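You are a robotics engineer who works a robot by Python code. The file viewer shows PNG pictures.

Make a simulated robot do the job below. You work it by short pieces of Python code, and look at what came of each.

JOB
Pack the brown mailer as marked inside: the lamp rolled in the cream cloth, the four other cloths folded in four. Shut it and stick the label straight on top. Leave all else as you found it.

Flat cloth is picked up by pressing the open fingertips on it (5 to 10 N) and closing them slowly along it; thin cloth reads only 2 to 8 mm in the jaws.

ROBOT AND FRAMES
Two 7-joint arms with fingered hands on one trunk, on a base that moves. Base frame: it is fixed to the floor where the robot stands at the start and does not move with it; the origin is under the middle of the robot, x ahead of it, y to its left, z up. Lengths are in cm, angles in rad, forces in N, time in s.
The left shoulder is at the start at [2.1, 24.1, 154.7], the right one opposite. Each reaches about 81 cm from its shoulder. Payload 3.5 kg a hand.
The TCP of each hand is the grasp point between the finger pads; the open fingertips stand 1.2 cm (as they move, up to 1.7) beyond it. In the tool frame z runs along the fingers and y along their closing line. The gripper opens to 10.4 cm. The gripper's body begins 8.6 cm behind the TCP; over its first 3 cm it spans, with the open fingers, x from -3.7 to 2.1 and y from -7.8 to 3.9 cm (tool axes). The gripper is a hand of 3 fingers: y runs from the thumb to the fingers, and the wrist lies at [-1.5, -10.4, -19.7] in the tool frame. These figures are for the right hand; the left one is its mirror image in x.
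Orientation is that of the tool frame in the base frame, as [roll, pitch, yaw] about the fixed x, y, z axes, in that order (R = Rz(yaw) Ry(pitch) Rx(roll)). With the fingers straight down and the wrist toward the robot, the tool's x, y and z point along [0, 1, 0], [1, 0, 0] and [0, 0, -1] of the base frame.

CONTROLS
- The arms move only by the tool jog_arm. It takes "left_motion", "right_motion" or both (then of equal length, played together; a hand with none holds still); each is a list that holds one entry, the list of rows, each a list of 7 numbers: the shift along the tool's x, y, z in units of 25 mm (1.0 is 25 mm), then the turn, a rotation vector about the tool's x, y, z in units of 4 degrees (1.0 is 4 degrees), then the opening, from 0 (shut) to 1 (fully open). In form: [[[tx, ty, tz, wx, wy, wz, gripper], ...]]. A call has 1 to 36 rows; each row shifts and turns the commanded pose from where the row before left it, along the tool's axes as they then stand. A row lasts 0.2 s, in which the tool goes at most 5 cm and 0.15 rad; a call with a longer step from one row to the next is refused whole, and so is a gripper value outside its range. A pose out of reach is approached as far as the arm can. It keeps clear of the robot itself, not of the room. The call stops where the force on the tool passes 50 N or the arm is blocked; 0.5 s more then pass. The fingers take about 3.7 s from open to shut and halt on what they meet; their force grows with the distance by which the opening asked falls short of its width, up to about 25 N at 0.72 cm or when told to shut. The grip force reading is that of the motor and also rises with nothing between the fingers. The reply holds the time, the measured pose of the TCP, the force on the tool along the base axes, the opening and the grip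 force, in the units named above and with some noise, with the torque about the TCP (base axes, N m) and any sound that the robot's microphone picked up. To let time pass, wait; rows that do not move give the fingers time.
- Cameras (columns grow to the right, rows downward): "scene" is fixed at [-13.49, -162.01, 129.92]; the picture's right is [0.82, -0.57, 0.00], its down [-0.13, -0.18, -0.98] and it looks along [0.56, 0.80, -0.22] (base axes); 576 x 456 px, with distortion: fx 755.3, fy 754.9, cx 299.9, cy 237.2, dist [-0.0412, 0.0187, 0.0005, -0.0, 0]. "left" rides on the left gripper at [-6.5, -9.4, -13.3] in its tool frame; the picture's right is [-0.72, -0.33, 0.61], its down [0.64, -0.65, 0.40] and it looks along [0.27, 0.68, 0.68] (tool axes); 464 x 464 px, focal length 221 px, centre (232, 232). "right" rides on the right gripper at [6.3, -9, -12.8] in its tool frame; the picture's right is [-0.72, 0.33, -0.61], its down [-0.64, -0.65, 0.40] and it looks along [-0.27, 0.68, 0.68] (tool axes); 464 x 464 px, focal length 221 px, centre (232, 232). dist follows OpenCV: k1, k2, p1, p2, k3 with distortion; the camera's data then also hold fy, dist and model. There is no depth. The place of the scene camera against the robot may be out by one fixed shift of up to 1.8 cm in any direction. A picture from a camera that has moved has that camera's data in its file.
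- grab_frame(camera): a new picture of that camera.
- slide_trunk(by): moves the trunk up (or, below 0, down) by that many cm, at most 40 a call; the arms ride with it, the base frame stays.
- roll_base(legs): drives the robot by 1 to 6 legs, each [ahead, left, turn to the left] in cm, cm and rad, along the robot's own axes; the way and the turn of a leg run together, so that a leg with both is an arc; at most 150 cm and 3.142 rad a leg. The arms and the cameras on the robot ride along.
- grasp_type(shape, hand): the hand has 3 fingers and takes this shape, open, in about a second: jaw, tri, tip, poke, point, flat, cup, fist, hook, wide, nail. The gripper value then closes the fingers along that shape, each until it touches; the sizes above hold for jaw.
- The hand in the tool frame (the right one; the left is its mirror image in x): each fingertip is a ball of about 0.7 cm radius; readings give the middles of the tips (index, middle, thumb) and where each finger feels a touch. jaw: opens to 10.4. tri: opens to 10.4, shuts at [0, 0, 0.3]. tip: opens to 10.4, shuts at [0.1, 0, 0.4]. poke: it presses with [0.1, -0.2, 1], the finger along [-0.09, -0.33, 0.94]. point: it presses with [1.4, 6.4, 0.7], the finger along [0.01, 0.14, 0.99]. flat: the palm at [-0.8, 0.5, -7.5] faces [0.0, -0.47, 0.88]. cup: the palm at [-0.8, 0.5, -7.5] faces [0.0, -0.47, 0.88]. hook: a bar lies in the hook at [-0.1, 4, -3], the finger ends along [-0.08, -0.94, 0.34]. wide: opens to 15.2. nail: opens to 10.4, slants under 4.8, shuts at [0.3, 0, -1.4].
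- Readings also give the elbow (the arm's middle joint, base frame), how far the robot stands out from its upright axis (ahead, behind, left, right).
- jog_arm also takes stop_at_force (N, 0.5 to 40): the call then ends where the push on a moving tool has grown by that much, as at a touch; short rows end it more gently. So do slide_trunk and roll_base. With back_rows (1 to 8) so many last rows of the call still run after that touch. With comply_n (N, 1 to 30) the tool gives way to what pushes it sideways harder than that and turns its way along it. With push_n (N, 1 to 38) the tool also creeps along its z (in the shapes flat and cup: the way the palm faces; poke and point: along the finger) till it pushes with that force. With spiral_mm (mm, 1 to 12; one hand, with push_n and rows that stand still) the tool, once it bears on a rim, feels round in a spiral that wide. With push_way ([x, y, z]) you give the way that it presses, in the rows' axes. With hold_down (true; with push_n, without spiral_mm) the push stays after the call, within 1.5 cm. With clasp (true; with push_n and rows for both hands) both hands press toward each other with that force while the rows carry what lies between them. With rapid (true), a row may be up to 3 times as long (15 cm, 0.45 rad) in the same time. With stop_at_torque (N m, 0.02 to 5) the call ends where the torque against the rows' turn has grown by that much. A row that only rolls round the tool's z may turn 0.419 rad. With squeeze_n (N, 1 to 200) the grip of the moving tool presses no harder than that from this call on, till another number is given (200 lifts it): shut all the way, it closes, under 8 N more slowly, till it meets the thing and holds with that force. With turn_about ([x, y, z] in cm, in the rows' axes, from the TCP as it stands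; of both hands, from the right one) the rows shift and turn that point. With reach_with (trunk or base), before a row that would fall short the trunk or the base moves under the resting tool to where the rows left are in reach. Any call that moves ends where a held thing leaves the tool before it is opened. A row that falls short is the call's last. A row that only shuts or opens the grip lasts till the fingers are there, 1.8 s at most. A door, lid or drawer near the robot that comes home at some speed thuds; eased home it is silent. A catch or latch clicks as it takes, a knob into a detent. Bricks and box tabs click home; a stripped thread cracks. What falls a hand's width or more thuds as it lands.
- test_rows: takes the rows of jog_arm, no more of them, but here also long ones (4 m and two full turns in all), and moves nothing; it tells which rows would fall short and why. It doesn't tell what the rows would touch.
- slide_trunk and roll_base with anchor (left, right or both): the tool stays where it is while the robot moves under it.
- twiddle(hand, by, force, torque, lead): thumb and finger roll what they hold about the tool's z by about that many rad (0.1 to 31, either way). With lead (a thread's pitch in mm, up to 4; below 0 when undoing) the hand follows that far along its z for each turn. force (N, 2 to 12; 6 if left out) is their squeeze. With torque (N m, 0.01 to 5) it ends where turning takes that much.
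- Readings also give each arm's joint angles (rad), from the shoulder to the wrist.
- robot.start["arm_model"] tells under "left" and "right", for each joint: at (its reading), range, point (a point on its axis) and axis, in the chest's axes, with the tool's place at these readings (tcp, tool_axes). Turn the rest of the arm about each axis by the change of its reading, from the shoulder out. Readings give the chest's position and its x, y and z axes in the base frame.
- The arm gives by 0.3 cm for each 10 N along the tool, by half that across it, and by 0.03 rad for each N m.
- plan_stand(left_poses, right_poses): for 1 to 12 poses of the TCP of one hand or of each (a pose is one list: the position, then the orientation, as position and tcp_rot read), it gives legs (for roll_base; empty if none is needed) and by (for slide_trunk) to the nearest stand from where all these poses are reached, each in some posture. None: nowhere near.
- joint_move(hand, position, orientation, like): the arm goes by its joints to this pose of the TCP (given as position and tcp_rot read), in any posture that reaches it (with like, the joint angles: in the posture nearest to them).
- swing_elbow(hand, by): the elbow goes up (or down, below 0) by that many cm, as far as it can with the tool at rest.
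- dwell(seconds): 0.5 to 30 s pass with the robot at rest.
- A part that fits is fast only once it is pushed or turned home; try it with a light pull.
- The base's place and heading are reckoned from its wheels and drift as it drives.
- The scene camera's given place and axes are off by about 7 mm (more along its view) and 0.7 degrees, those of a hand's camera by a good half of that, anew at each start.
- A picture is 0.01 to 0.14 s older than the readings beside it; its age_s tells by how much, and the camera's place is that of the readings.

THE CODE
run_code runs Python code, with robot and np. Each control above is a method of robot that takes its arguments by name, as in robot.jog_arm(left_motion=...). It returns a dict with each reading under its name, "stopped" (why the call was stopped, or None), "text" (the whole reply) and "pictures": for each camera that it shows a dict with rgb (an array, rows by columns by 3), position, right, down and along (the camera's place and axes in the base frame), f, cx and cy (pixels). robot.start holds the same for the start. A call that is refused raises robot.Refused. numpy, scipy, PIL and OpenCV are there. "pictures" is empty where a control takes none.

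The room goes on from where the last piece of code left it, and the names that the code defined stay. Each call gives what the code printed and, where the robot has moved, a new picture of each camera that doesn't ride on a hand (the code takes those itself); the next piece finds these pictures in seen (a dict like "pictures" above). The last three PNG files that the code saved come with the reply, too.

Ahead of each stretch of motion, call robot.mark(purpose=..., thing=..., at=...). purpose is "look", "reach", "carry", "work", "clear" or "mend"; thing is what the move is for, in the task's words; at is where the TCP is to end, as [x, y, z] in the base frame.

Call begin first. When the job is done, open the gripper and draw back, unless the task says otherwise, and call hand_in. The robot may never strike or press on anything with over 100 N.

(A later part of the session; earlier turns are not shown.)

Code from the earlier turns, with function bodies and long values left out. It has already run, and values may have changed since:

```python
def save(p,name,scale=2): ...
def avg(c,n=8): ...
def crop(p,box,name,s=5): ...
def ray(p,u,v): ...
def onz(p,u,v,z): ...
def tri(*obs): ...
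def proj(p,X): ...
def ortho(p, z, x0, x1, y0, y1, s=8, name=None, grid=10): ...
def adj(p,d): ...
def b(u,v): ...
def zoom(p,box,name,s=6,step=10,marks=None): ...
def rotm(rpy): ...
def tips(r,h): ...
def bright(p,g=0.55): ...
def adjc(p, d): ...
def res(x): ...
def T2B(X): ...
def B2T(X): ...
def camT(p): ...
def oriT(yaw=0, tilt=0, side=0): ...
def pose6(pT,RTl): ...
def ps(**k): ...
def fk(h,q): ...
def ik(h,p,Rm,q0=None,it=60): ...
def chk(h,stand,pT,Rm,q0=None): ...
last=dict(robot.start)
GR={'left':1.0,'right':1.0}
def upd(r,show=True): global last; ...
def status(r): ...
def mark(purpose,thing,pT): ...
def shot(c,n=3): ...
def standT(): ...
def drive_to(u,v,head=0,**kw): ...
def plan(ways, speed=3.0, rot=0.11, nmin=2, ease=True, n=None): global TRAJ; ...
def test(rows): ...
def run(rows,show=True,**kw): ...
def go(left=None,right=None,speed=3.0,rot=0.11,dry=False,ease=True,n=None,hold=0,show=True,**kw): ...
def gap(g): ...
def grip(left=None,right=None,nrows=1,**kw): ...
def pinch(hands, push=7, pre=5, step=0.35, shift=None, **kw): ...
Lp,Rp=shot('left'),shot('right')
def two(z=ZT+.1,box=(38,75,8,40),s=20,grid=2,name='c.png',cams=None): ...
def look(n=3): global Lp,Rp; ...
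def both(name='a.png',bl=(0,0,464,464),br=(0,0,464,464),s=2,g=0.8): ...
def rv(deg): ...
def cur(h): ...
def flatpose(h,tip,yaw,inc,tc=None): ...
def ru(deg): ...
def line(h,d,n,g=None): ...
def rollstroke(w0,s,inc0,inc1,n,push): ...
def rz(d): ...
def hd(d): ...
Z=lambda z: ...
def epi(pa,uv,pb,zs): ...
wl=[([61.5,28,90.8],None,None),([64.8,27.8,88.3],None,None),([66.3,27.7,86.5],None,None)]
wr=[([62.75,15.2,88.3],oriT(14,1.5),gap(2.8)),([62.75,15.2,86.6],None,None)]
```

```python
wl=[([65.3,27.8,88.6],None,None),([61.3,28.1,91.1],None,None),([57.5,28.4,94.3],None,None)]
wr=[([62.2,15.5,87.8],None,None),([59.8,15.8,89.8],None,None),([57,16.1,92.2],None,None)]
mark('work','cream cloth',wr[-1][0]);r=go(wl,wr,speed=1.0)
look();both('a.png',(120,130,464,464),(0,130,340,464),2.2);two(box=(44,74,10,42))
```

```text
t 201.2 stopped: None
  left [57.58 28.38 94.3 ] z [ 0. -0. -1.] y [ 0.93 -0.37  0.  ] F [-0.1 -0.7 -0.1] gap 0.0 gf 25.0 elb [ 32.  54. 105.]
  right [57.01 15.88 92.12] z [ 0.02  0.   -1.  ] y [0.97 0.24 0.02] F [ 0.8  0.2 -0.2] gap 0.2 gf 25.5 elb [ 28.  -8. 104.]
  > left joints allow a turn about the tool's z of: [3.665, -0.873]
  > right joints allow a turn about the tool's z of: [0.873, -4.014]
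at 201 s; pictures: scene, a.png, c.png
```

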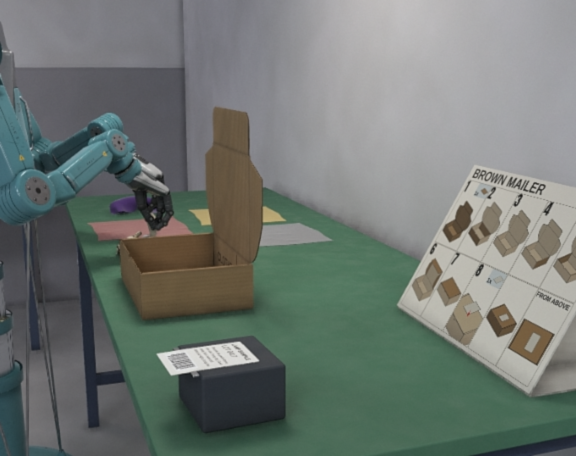

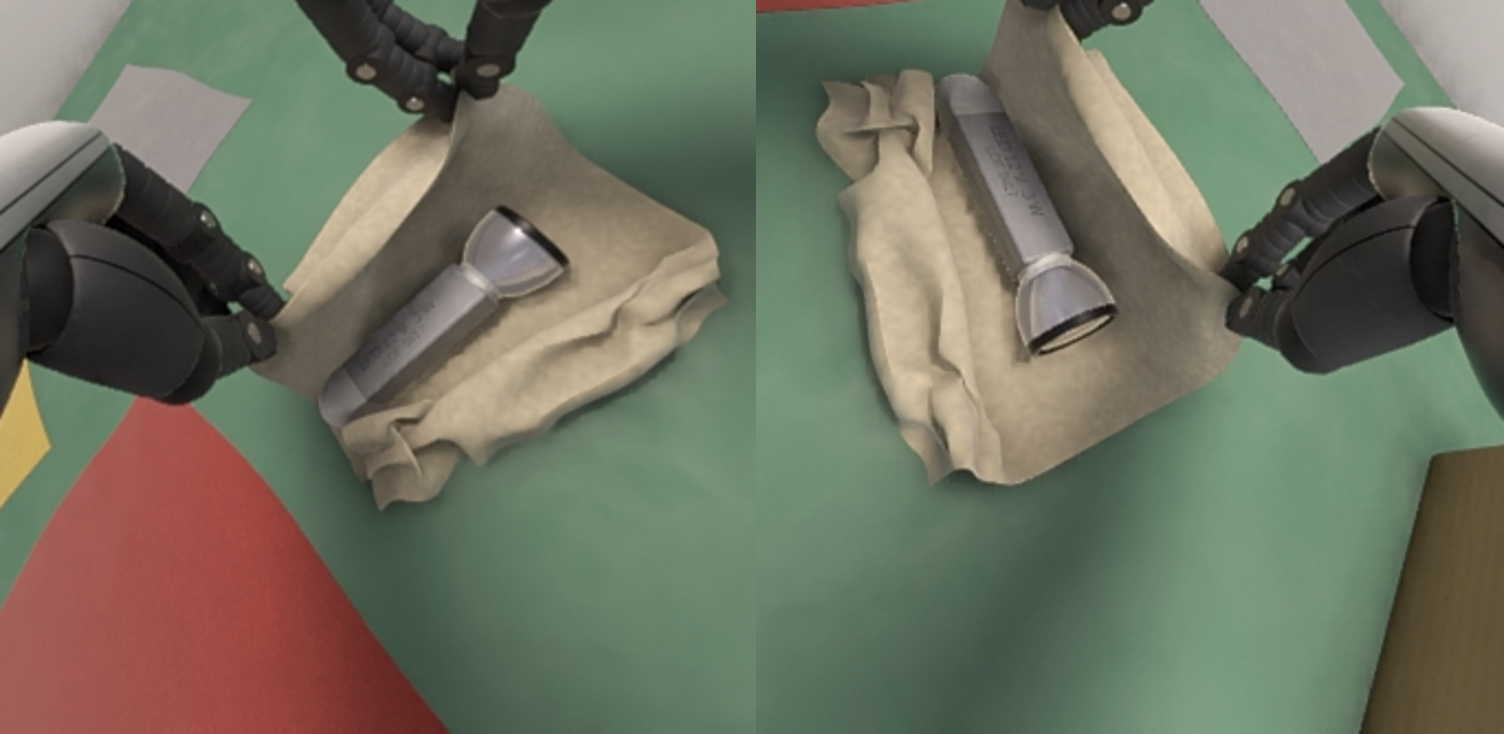

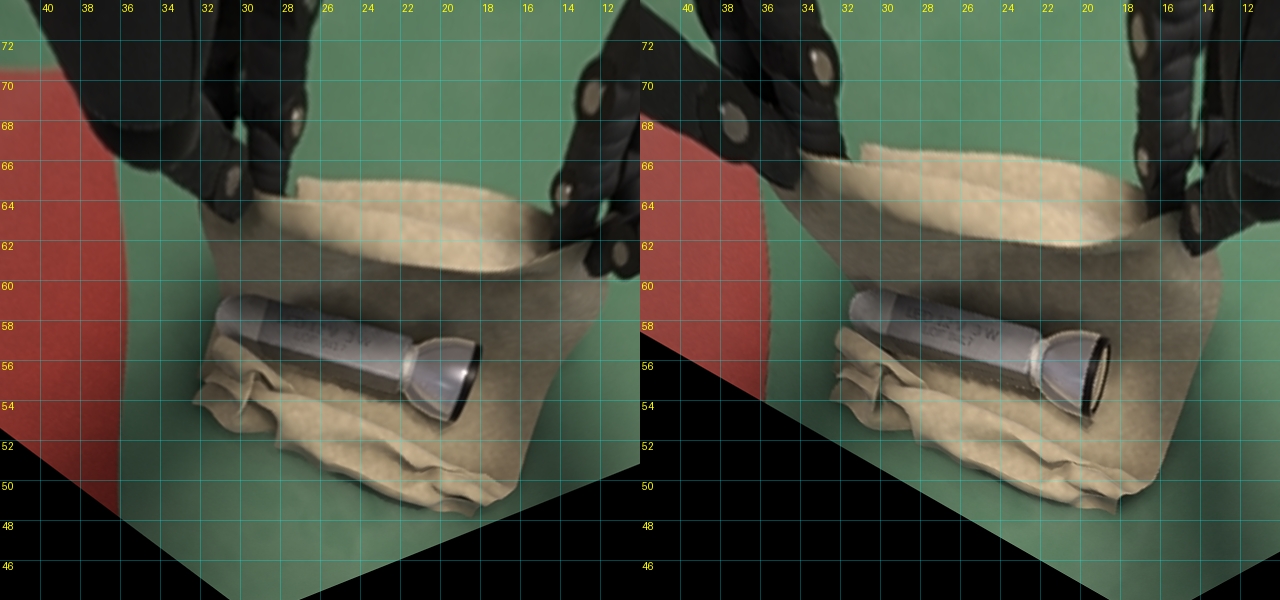

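```python
wl=[([61.5,28.3,91.5],None,None),([65.5,28.2,88.2],None,None),([67.5,28.3,87.2],None,None),([70,28.6,87.2],oriT(-18),None)]
wr=[([59.8,16,90.3],None,None),([62.6,15.9,87.8],None,None),([65.5,16,87.2],None,None),([70,16.2,87.2],oriT(18),None)]
mark('mend','cream cloth',wr[-1][0]);r=go(wl,wr,speed=1.0,hold=1)
look();both('a.png',(120,130,464,464),(0,130,340,464),2.2);two(box=(44,74,10,42))
```

```text
t 205.8 stopped: None
  left [69.99 28.52 87.18] z [-0. -0. -1.] y [ 0.95 -0.32  0.  ] F [-0.2  0.  -0.4] gap 0.0 gf 25.6 elb [ 38.  50. 108.]
  right [70.   16.23 87.24] z [-0.    0.01 -1.  ] y [0.95 0.31 0.  ] F [ 0.5 -0.2  0.2] gap 0.2 gf 24.7 elb [ 37.  -4. 107.]
  > left joints allow a turn about the tool's z of: [1.222, -1.047]
  > right joints allow a turn about the tool's z of: [1.571, -1.222]
at 206 s; pictures: scene, a.png, c.png
```

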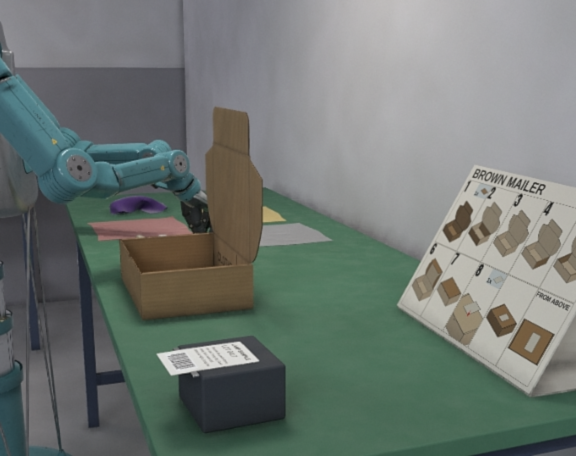

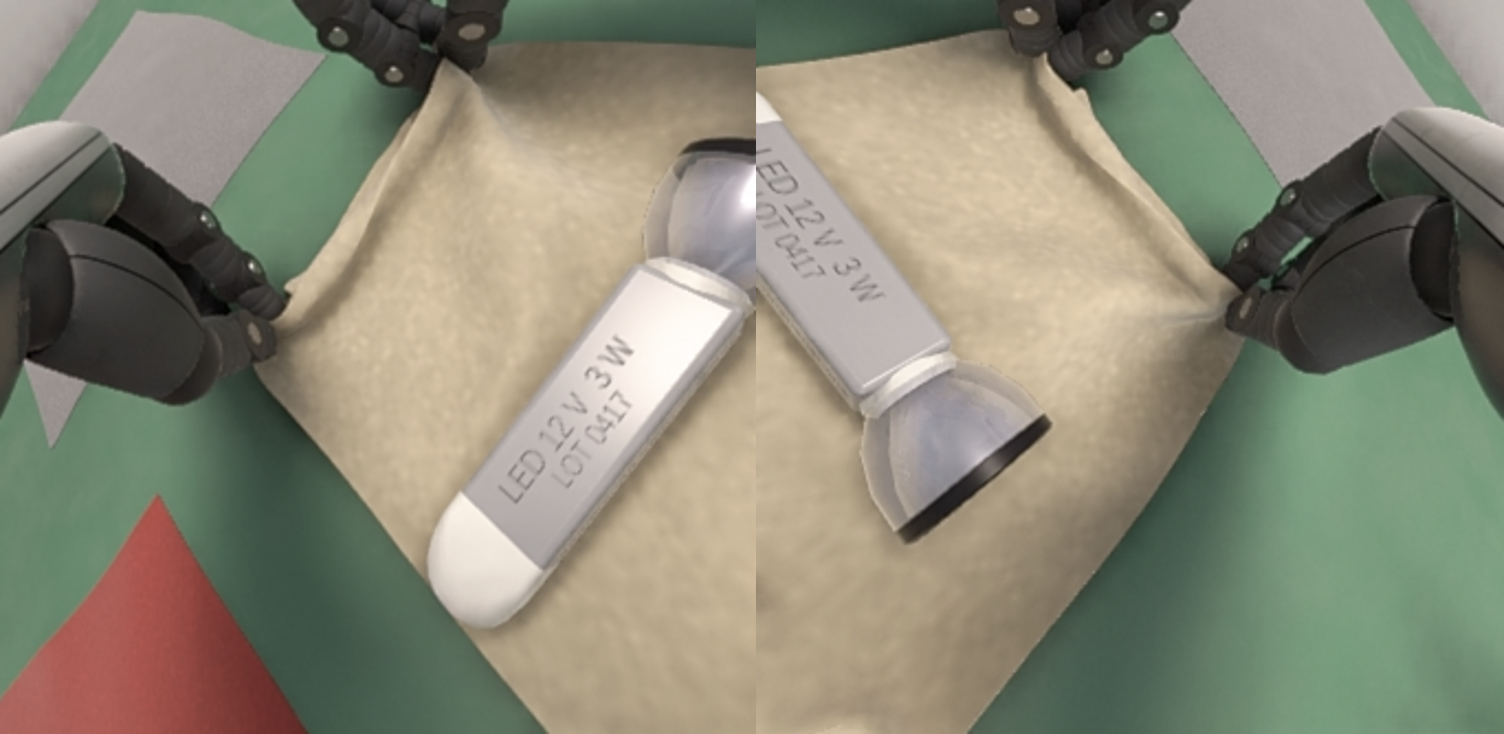

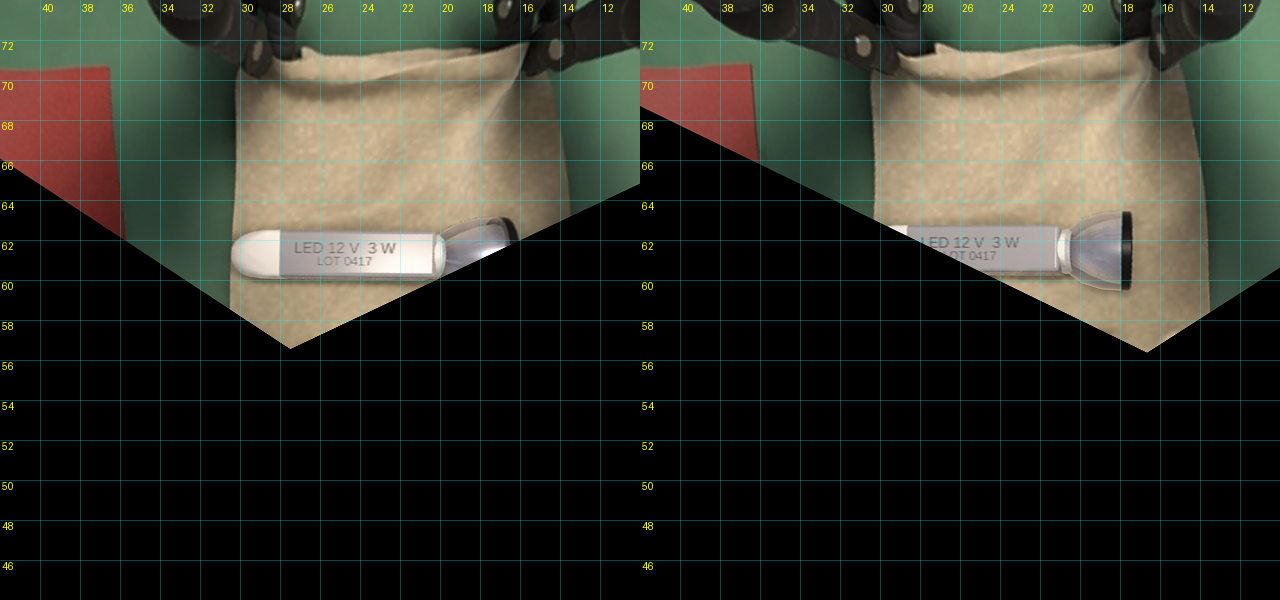

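```python
wl=[([67.3,28.9,89.6],None,None),([63.6,29.4,91.4],oriT(-20,4),None),([60.2,29.9,90.3],oriT(-22,8),None),([58.4,30.1,87.8],oriT(-22,10),None)]
wr=[([67.3,16.5,90.0],None,None),([63.6,17.0,92.2],oriT(20,4),None),([60.0,17.4,91.3],oriT(22,8),None),([58.0,17.6,89.0],oriT(22,10),None)]
r=go(wl,wr,speed=1.2,dry=True)
if 'every row' in r['text']:
    mark('work','cream cloth',wr[-1][0]);r=go(wl,wr,speed=1.2,hold=1)
    look();both('a.png',(120,130,464,464),(0,130,340,464),2.2);two(box=(44,74,10,42))
```

```text
TEST 15 rows: every row is in reach
left fingertips at the last pose, as now bent (base frame): [[64.3, 12.6, 87.5], [65.5, 14.1, 87.6], [64.2, 13.8, 87.6]]
right fingertips at the last pose, as now bent (base frame): [[61.1, 2.5, 88.8], [61.3, 0.5, 88.9], [60.5, 1.4, 89.0]]
t 209.3 stopped: None
  left [58.43 30.1  87.8 ] z [ 0.16 -0.06 -0.99] y [ 0.92 -0.36  0.17] F [-0.1  0.2  0.2] gap 0.0 gf 25.0 elb [ 27.  57. 104.]
  right [57.95 17.61 88.98] z [ 0.16  0.06 -0.99] y [0.91 0.37 0.17] F [ 0.3 -0.3  0.3] gap 0.2 gf 25.7 elb [ 27.  -9. 104.]
  > left joints allow a turn about the tool's z of: [4.014, -0.698]
  > right joints allow a turn about the tool's z of: [0.698, -4.014]
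at 209 s; pictures: scene, a.png, c.png
```

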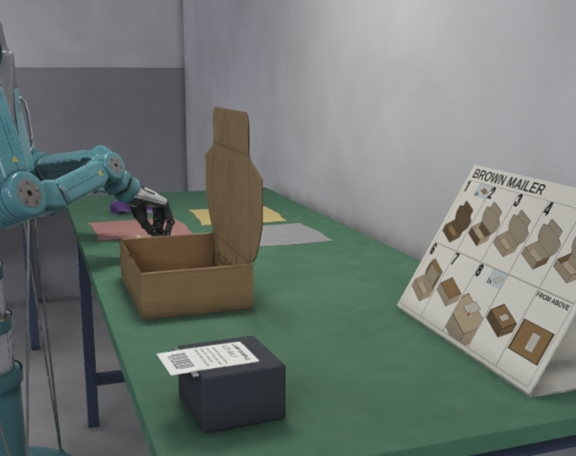

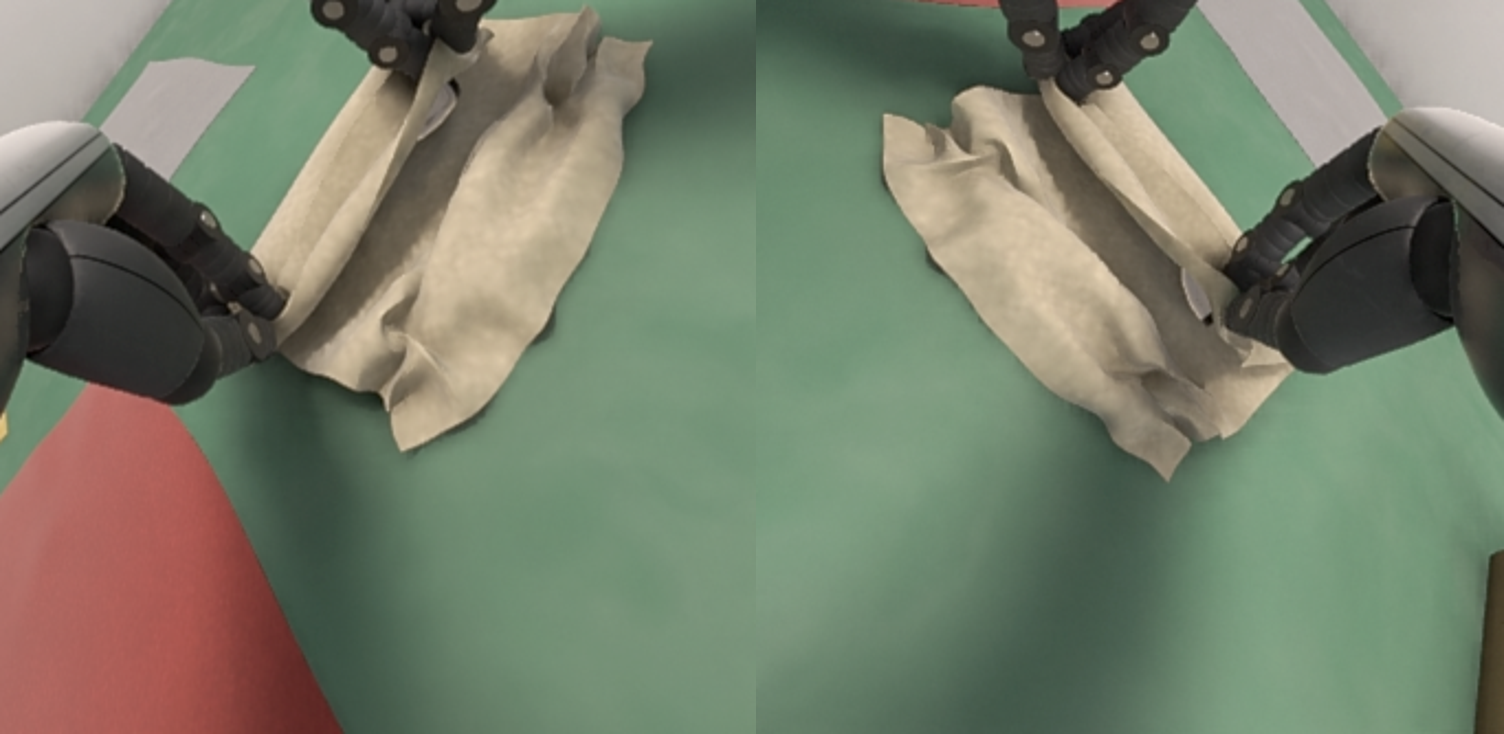

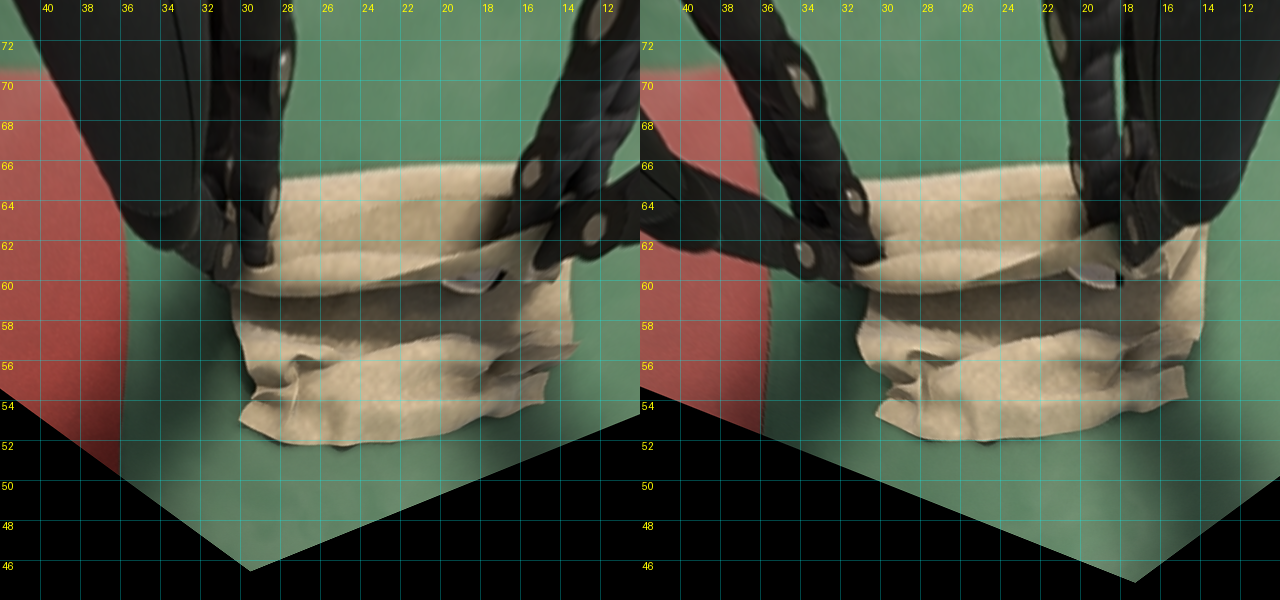

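```python
wl=[([58.3,30.2,86.9],None,0),([57.7,30.45,86.9],None,gap(1.6)),([57.5,30.5,86.9],None,gap(1.9)),([56.6,31.8,89.5],None,gap(2.4)),([55,33,92],oriT(-22,3),gap(3))]
wr=[([57.7,17.3,87.8],None,0),([57.1,17.05,87.8],None,gap(1.6)),([56.9,17.0,87.8],None,gap(1.9)),([56,15.6,90.3],None,gap(2.4)),([55,14,92.5],oriT(22,3),gap(3))]
mark('work','cream cloth',wr[0][0]);go(wl[:1],wr[:1],speed=0.6,show=False)
mark('clear','cream cloth',wr[-1][0]);r=go(wl[1:],wr[1:],speed=1.3,hold=1)
look();both('a.png',(120,100,464,464),(0,100,340,464),2.2);two(box=(46,70,10,36),s=28,grid=1)
```

```text
t 213.1 stopped: None
  left [55.04 33.02 91.94] z [ 0.05 -0.02 -1.  ] y [ 0.93 -0.37  0.06] F [ 0.1  0.1 -0.3] gap 3.09 gf 0.1 elb [ 27.  59. 105.]
  right [55.01 13.97 92.46] z [ 0.05  0.02 -1.  ] y [0.93 0.37 0.06] F [ 0.4 -0.4  0. ] gap 3.06 gf 0.1 elb [ 27. -12. 105.]
  > left joints allow a turn about the tool's z of: [4.014, -1.047]
  > right joints allow a turn about the tool's z of: [1.222, -4.014]
at 213 s; pictures: scene, a.png, c.png
```

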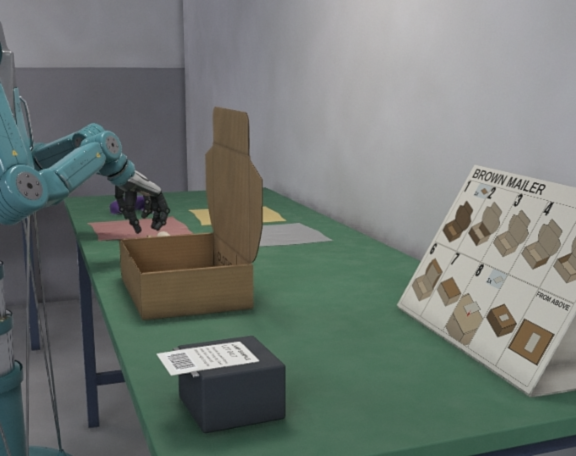

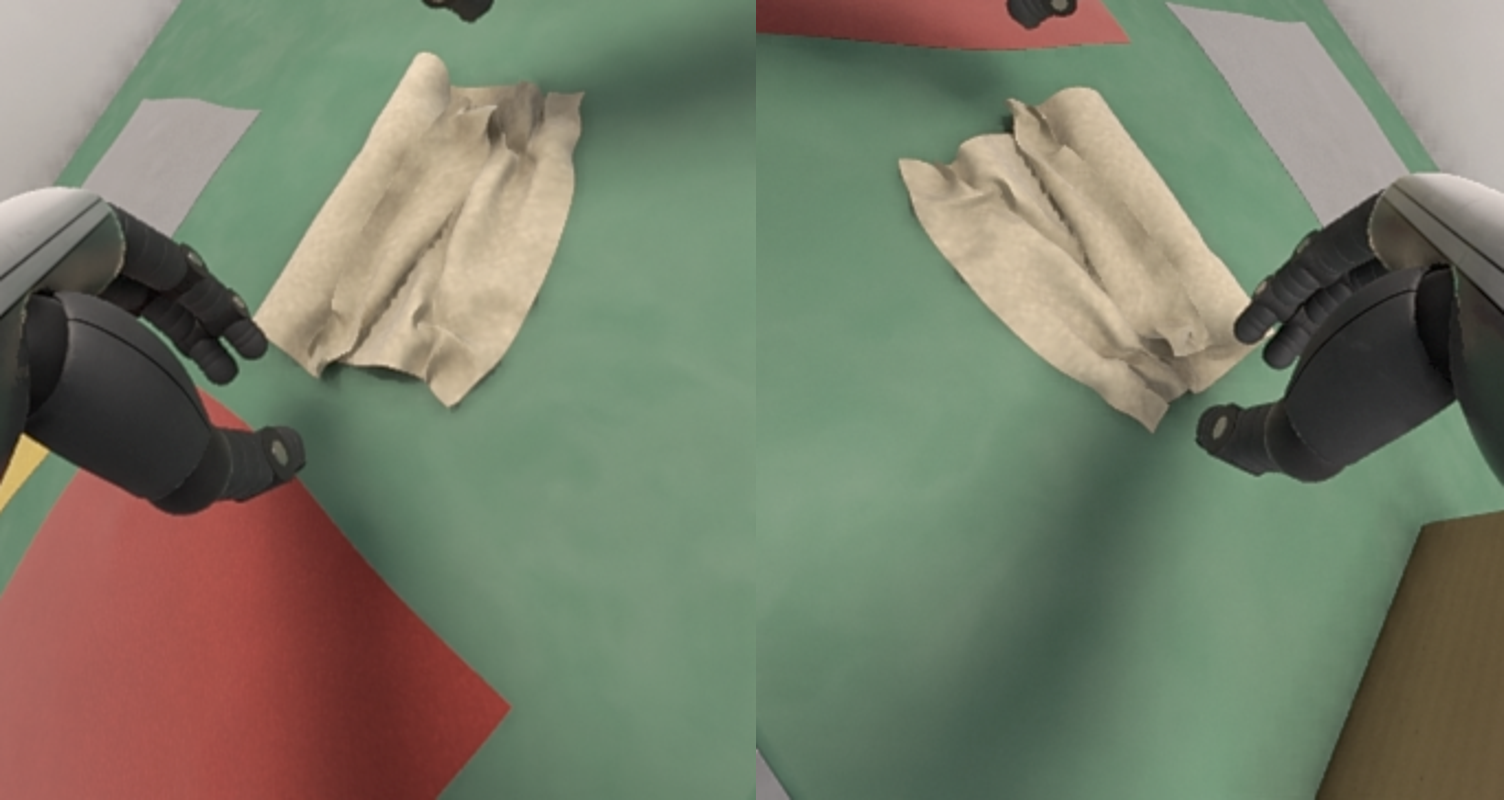

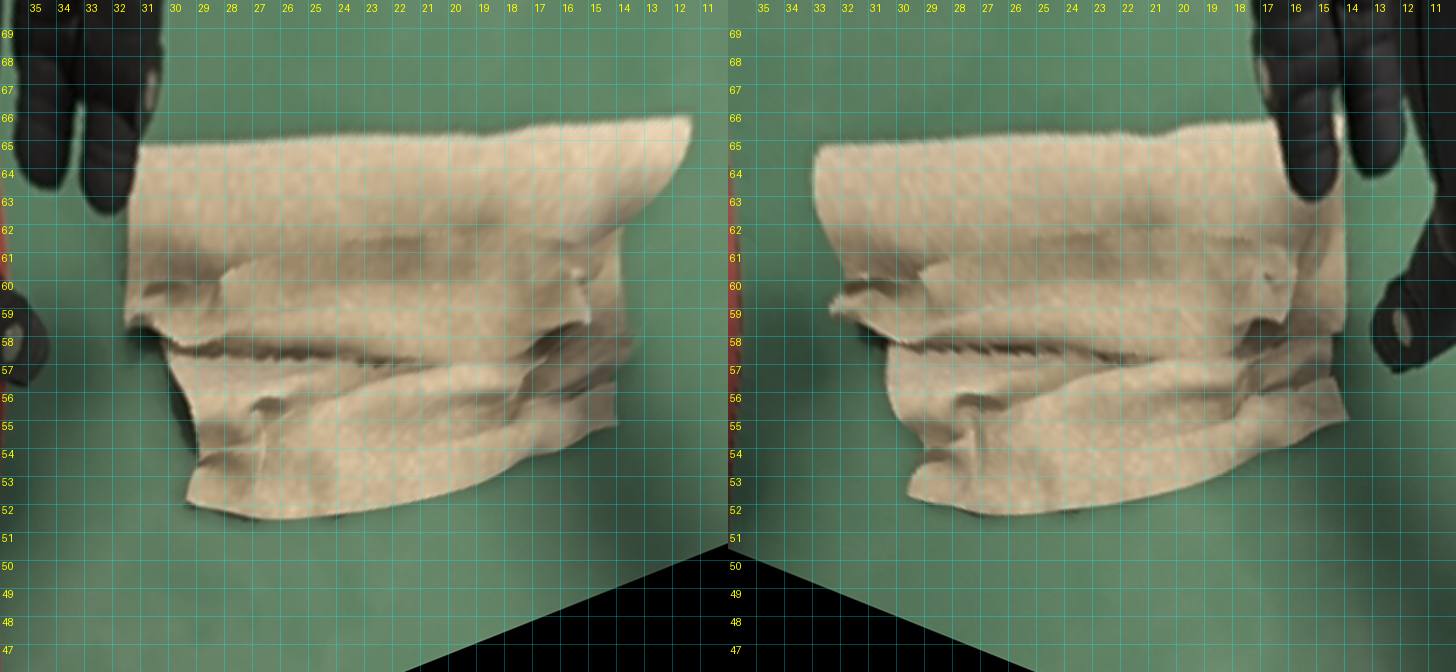

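```python
Rl=oriT(-20,-6);Rr=oriT(18,-6);fo=np.array([0,2.25,0.4])
def fp(F,Rm,z): return np.array([F[0],F[1],z])-Rm@fo
wl=[(fp((52.7,28.2),Rl,88.5),Rl,None),(fp((52.7,27.7),Rl,85.95),None,None)]
wr=[(fp((55.2,15.6),Rr,88.8),Rr,None),(fp((55.2,15.85),Rr,85.95),None,None)]
r=go(wl+[(fp((49,28.2),Rl,85.7),None,None)],wr+[(fp((49,15.6),Rr,85.7),None,None)],dry=True,speed=1.5)
if 'every row' in r['text']:
    mark('reach','cream cloth',wr[-1][0]);go(wl,wr,speed=1.5,show=False)
    mark('work','cream cloth',fp((49,15.6),Rr,85.7))
    run({'left':line('left',[0,0,0],3)+line('left',[-3.7,0.5,0],10),'right':line('right',[0,0,0],3)+line('right',[-6.0,-0.2,0],10)},push_n=4)
    print(B2T(tips(last,'left')),B2T(tips(last,'right')))
    look();both('a.png',(120,100,464,464),(0,100,340,464),2.2);two(box=(44,68,10,36),s=28,grid=1)
```

```text
TEST 13 rows: every row is in reach
left fingertips at the last pose, as now bent (base frame): [[54.3, 13.8, 85.7], [55.3, 15.2, 85.7], [51.1, 16.8, 86.3]]
right fingertips at the last pose, as now bent (base frame): [[51.3, 2.6, 85.7], [51.4, 0.9, 85.7], [47.0, 1.8, 86.3]]
t 218.7 stopped: None
  left [46.87 29.   86.37] z [-0.1   0.04 -0.99] y [ 0.93 -0.34 -0.11] F [-0.3  0.3  1.9] gap 3.2 gf 0.1 elb [ 24.  56. 103.]
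  right [47.18 14.92 86.44] z [-0.1  -0.03 -0.99] y [ 0.95  0.31 -0.1 ] F [ 1.  -0.3  2.4] gap 3.13 gf 0.2 elb [ 23. -11. 104.]
  > left joints allow a turn about the tool's z of: [4.189, -0.873]
  > right joints allow a turn about the tool's z of: [1.047, -4.189]
[[48.662 27.65  85.8  ]
 [49.251 29.223 85.863]
 [44.715 29.791 86.371]] [[49.018 16.171 85.773]
 [49.588 14.526 85.813]
 [45.042 14.262 86.373]]
at 219 s; pictures: scene, a.png, c.png
```

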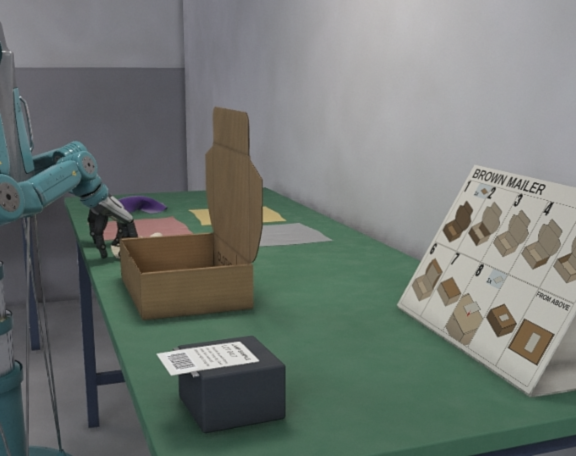

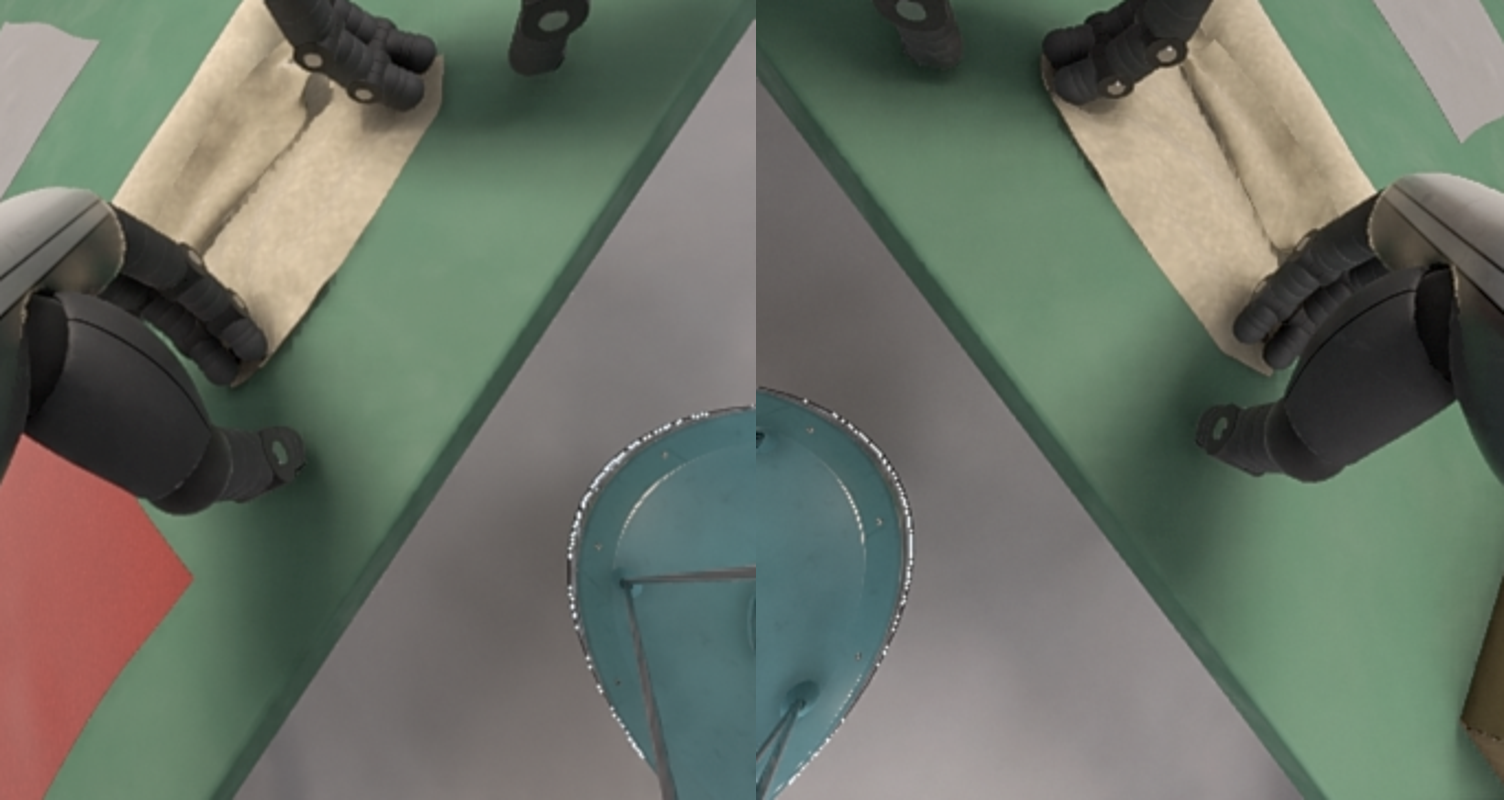

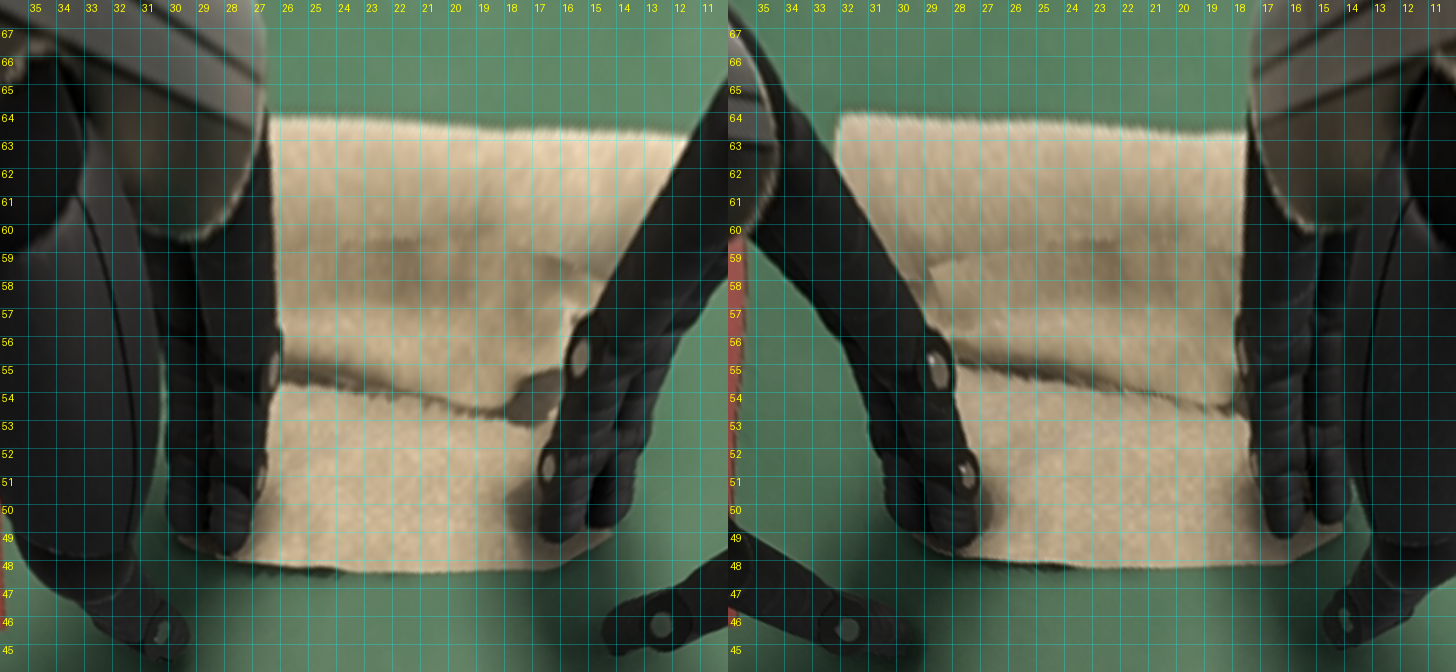

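```python
wl=[([47.2,29,86.9],oriT(-19,-3),gap(2.9)),([50.6,28.3,86.6],oriT(-17,1),None),([51.35,28.15,86.4],None,None)]
wr=[([47.5,15,86.9],oriT(17,-3),gap(2.9)),([50.4,15.6,86.5],oriT(14,1),None),([51.15,15.85,86.3],None,None)]
mark('reach','cream cloth',wr[-1][0]);go(wl,wr,speed=0.8,hold=1)
print(B2T(tips(last,'left')),B2T(tips(last,'right')))
look();both('a.png',(120,100,464,464),(0,100,340,464),2.2)
```

```text
t 221.1 stopped: None
  left [51.34 28.16 86.35] z [ 0.01 -0.   -1.  ] y [ 0.96 -0.29  0.01] F [-0.1  0.5  0.1] gap 2.94 gf 0.1 elb [ 25.  55. 103.]
  right [51.01 15.91 86.25] z [ 0.01  0.   -1.  ] y [0.97 0.25 0.01] F [-0.  -0.3  0.7] gap 3.02 gf 0.1 elb [ 23.  -9. 104.]
  > left joints allow a turn about the tool's z of: [4.189, -0.698]
  > right joints allow a turn about the tool's z of: [0.873, -4.363]
[[53.215 27.002 86.038]
 [53.726 28.634 86.001]
 [49.161 28.829 86.069]] [[52.983 17.044 85.829]
 [53.438 15.364 85.869]
 [48.844 15.378 85.931]]
at 221 s; pictures: scene, a.png
```

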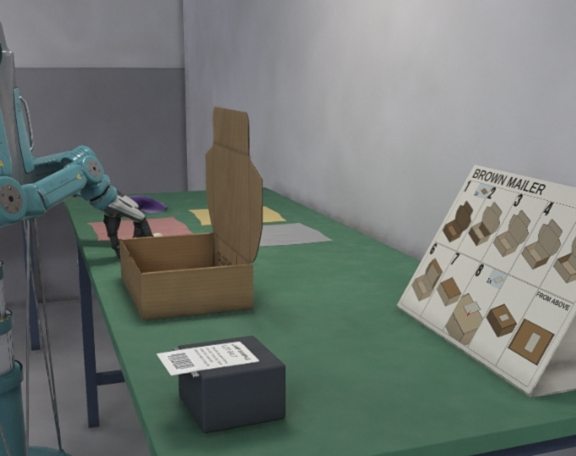

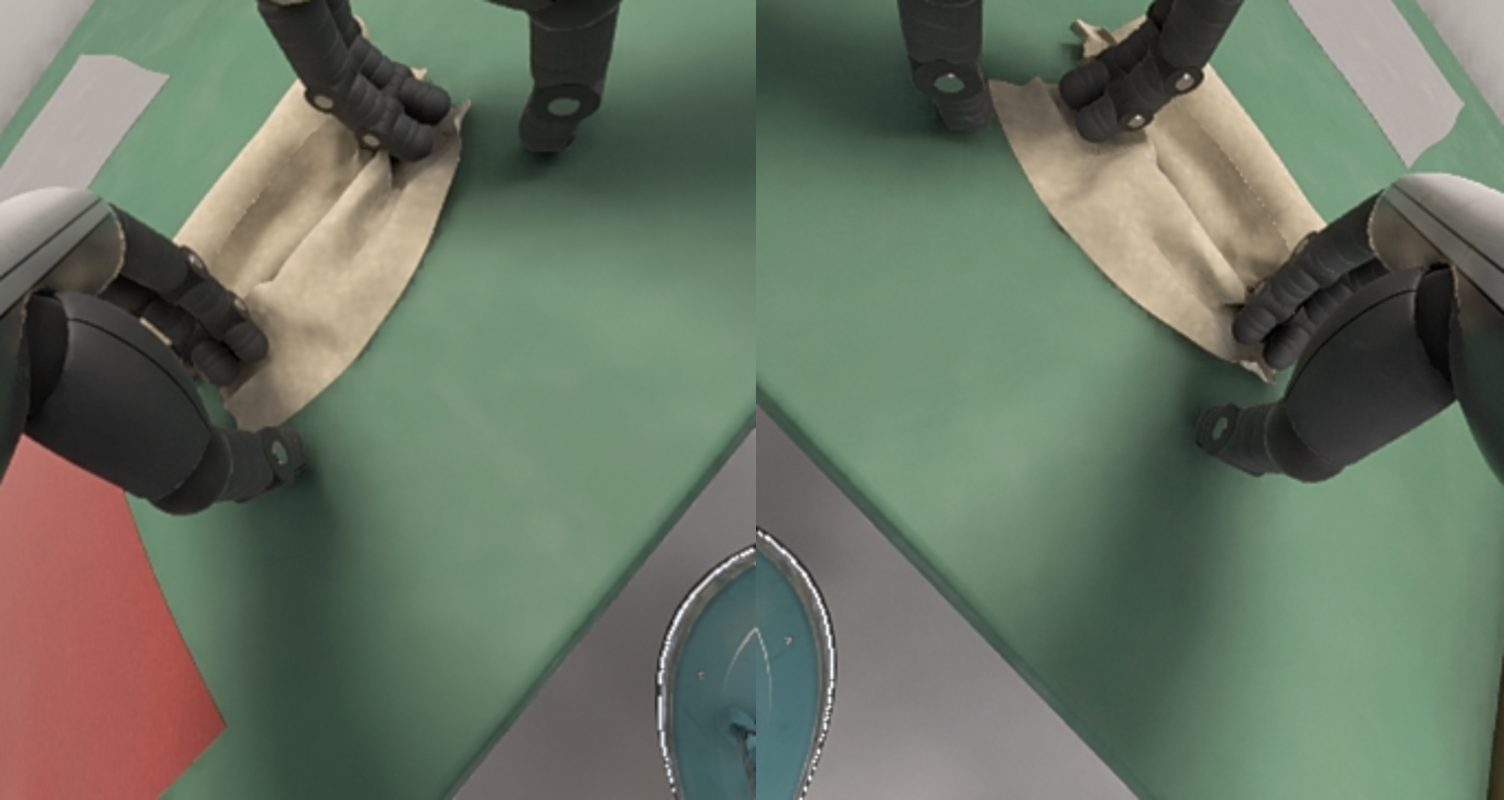

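```python
mark('mend','cream cloth',[47.5,15.6,86.3])
pl,Rl0=cur('left');pr,Rr0=cur('right')
go([(pl+[-0.1,0,0.0],oriT(-17,-6),None),(pl+[-1.8,0.2,-0.05],None,None)],[(pr+[-0.1,0,0.05],oriT(14,-6),None),(pr+[-4.0,-0.3,0.05],None,None)],speed=0.7,show=False)
pl,_=cur('left');pr,_=cur('right')
go([(pl+[0,0,1.6],None,None),([51,28.2,88.3],oriT(-17,1),None)],[(pr+[0,0,1.6],None,None),([50.8,15.8,88.3],oriT(14,1),None)],speed=1.0)
look();both('a.png',(120,100,464,464),(0,100,340,464),2.2);two(box=(44,68,10,36),s=28,grid=1)
```

```text
t 225.5 stopped: None
  left [50.96 28.13 88.33] z [ 0.01 -0.01 -1.  ] y [ 0.96 -0.29  0.01] F [-0.3 -0.3 -0.1] gap 3.0 gf 0.1 elb [ 25.  55. 103.]
  right [50.79 15.75 88.25] z [ 0.01  0.   -1.  ] y [0.97 0.24 0.01] F [ 0.5 -0.1  0.1] gap 3.02 gf 0.0 elb [ 23. -10. 104.]
  > left joints allow a turn about the tool's z of: [4.189, -0.698]
  > right joints allow a turn about the tool's z of: [0.873, -4.363]
at 226 s; pictures: scene, a.png, c.png
```

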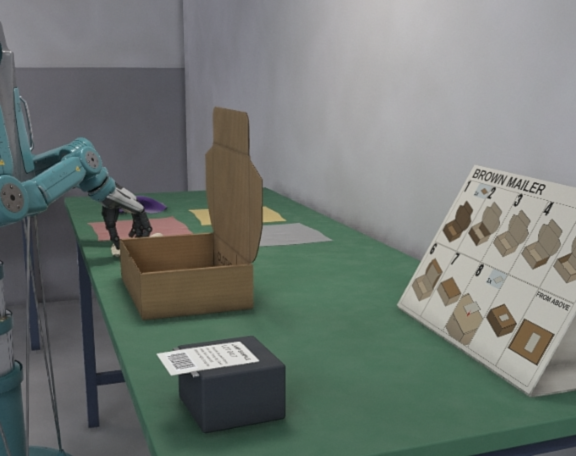

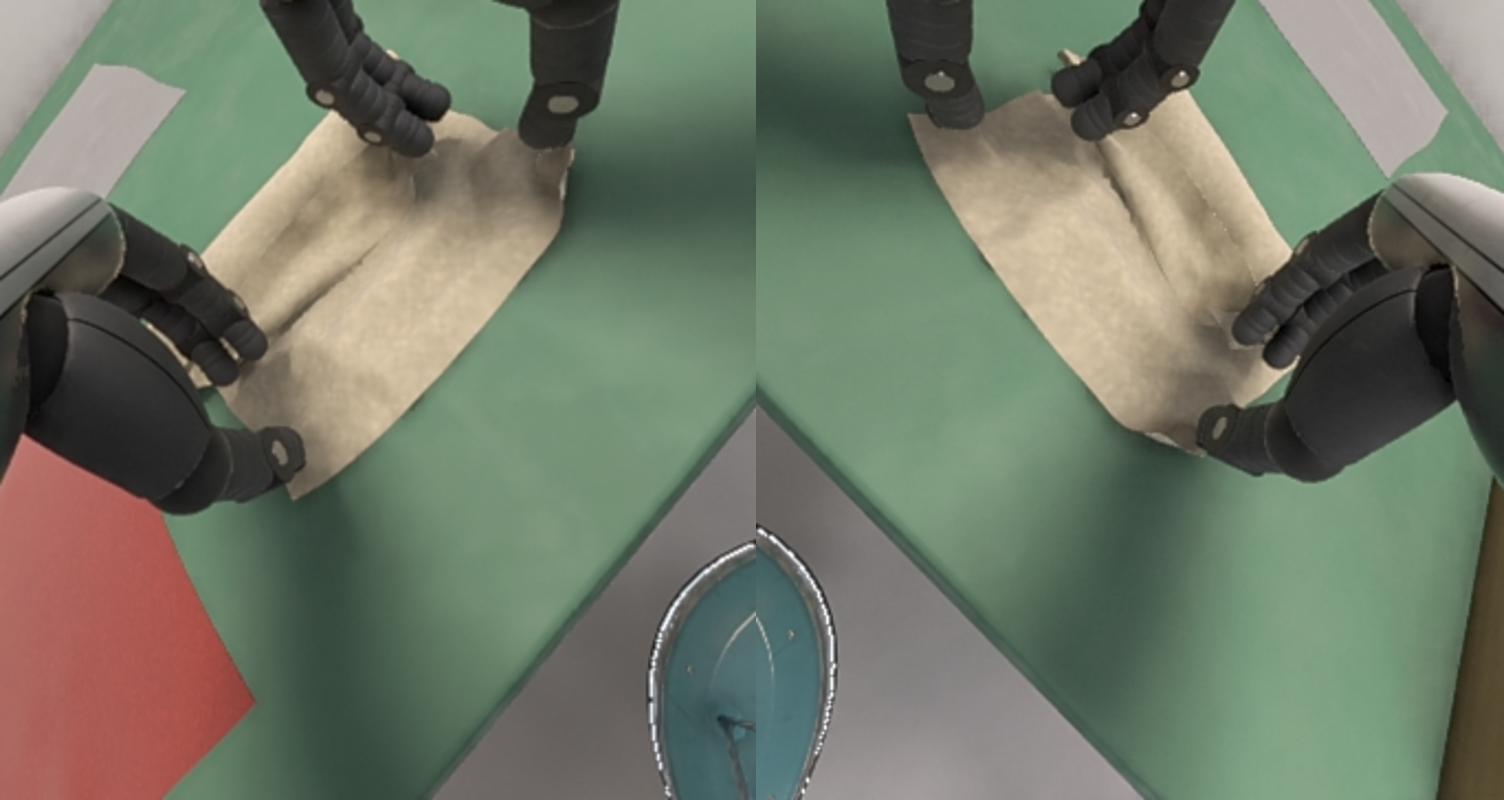

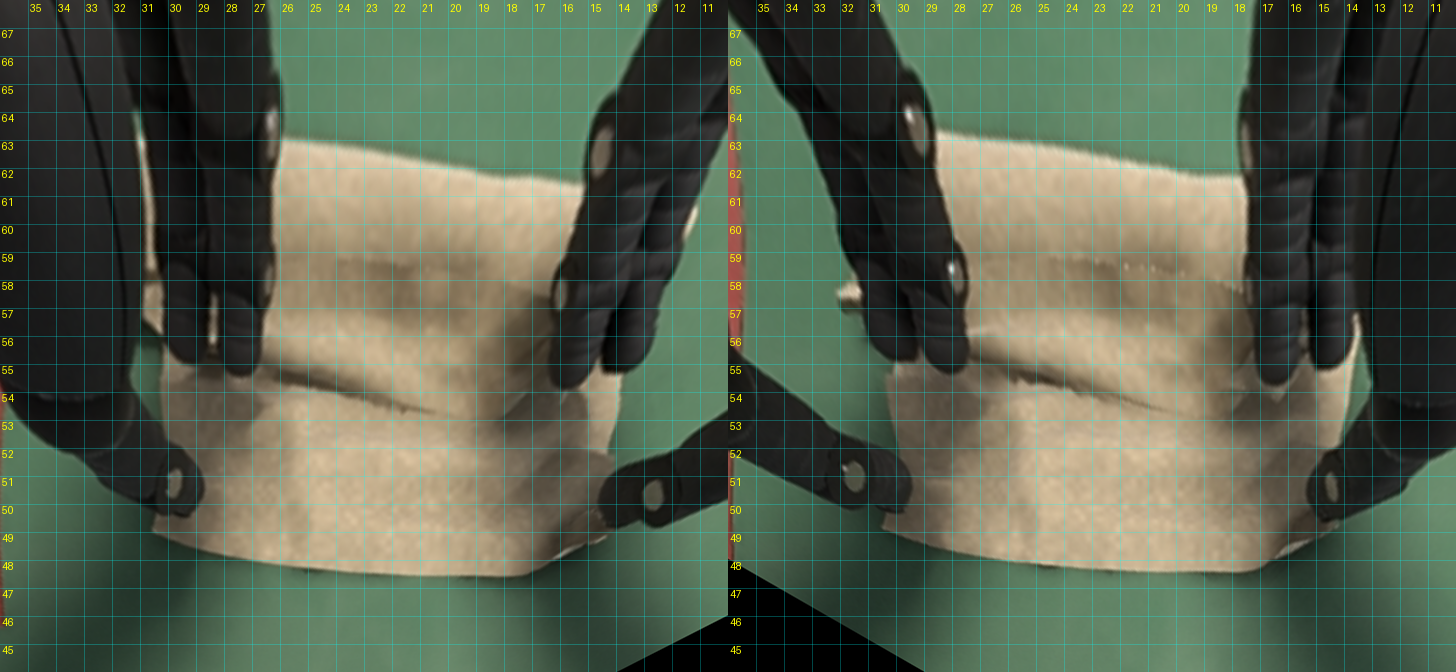

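```python
wl=[([51.4,28.5,87.7],oriT(-26,1),None),([51.4,28.5,86.5],None,None)]
wr=[([51.1,16.05,87.7],oriT(7,1),None),([51.1,16.05,86.5],None,None)]
r=go(wl,wr,speed=0.8,dry=True)
if 'every row' in r['text']:
    mark('work','cream cloth',[51.1,16.05,85.8]);go(wl,wr,speed=0.8,show=False)
    pinch(['left','right'],push=7,pre=5,step=0.3);print(last['left_fingertips'],last['right_fingertips'])
    look();both('a.png',(120,100,464,464),(0,100,340,464),2.2);two(box=(44,68,10,36),s=28,grid=1)
```

```text
TEST 5 rows: every row is in reach
left fingertips at the last pose, as now bent (base frame): [[58.4, 12.0, 86.1], [59.5, 13.3, 86.1], [55.4, 15.4, 86.1]]
right fingertips at the last pose, as now bent (base frame): [[55.7, 2.2, 86.1], [55.5, 0.6, 86.1], [51.2, 2.3, 86.1]]
t 233.3 stopped: None
  left [51.36 28.42 85.66] z [ 0.02 -0.01 -1.  ] y [ 0.9  -0.44  0.02] F [-0.9 -2.5  7.5] gap 0.39 gf 24.9 elb [ 26.  57. 104.]
  right [51.05 16.26 85.65] z [ 0.02  0.01 -1.  ] y [0.99 0.13 0.02] F [ 5.3 -0.6  9.2] gap 0.22 gf 24.3 elb [ 22.  -8. 103.]
  > left_mean force: [-0.02, -0.02, 6.47]
  > right_mean force: [0.63, -0.05, 6.5]
  > left joints allow a turn about the tool's z of: [4.014, -0.873]
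  > right joints allow a turn about the tool's z of: [0.698, -4.363]
[[-0.17, 0.69, 0.28], [1.14, 0.64, 0.16], [0.28, 0.15, -0.13]] [[0.55, 0.53, 0.27], [-1.15, 0.61, 0.19], [-0.19, -0.07, 0.0]]
at 234 s; pictures: scene, a.png, c.png
```

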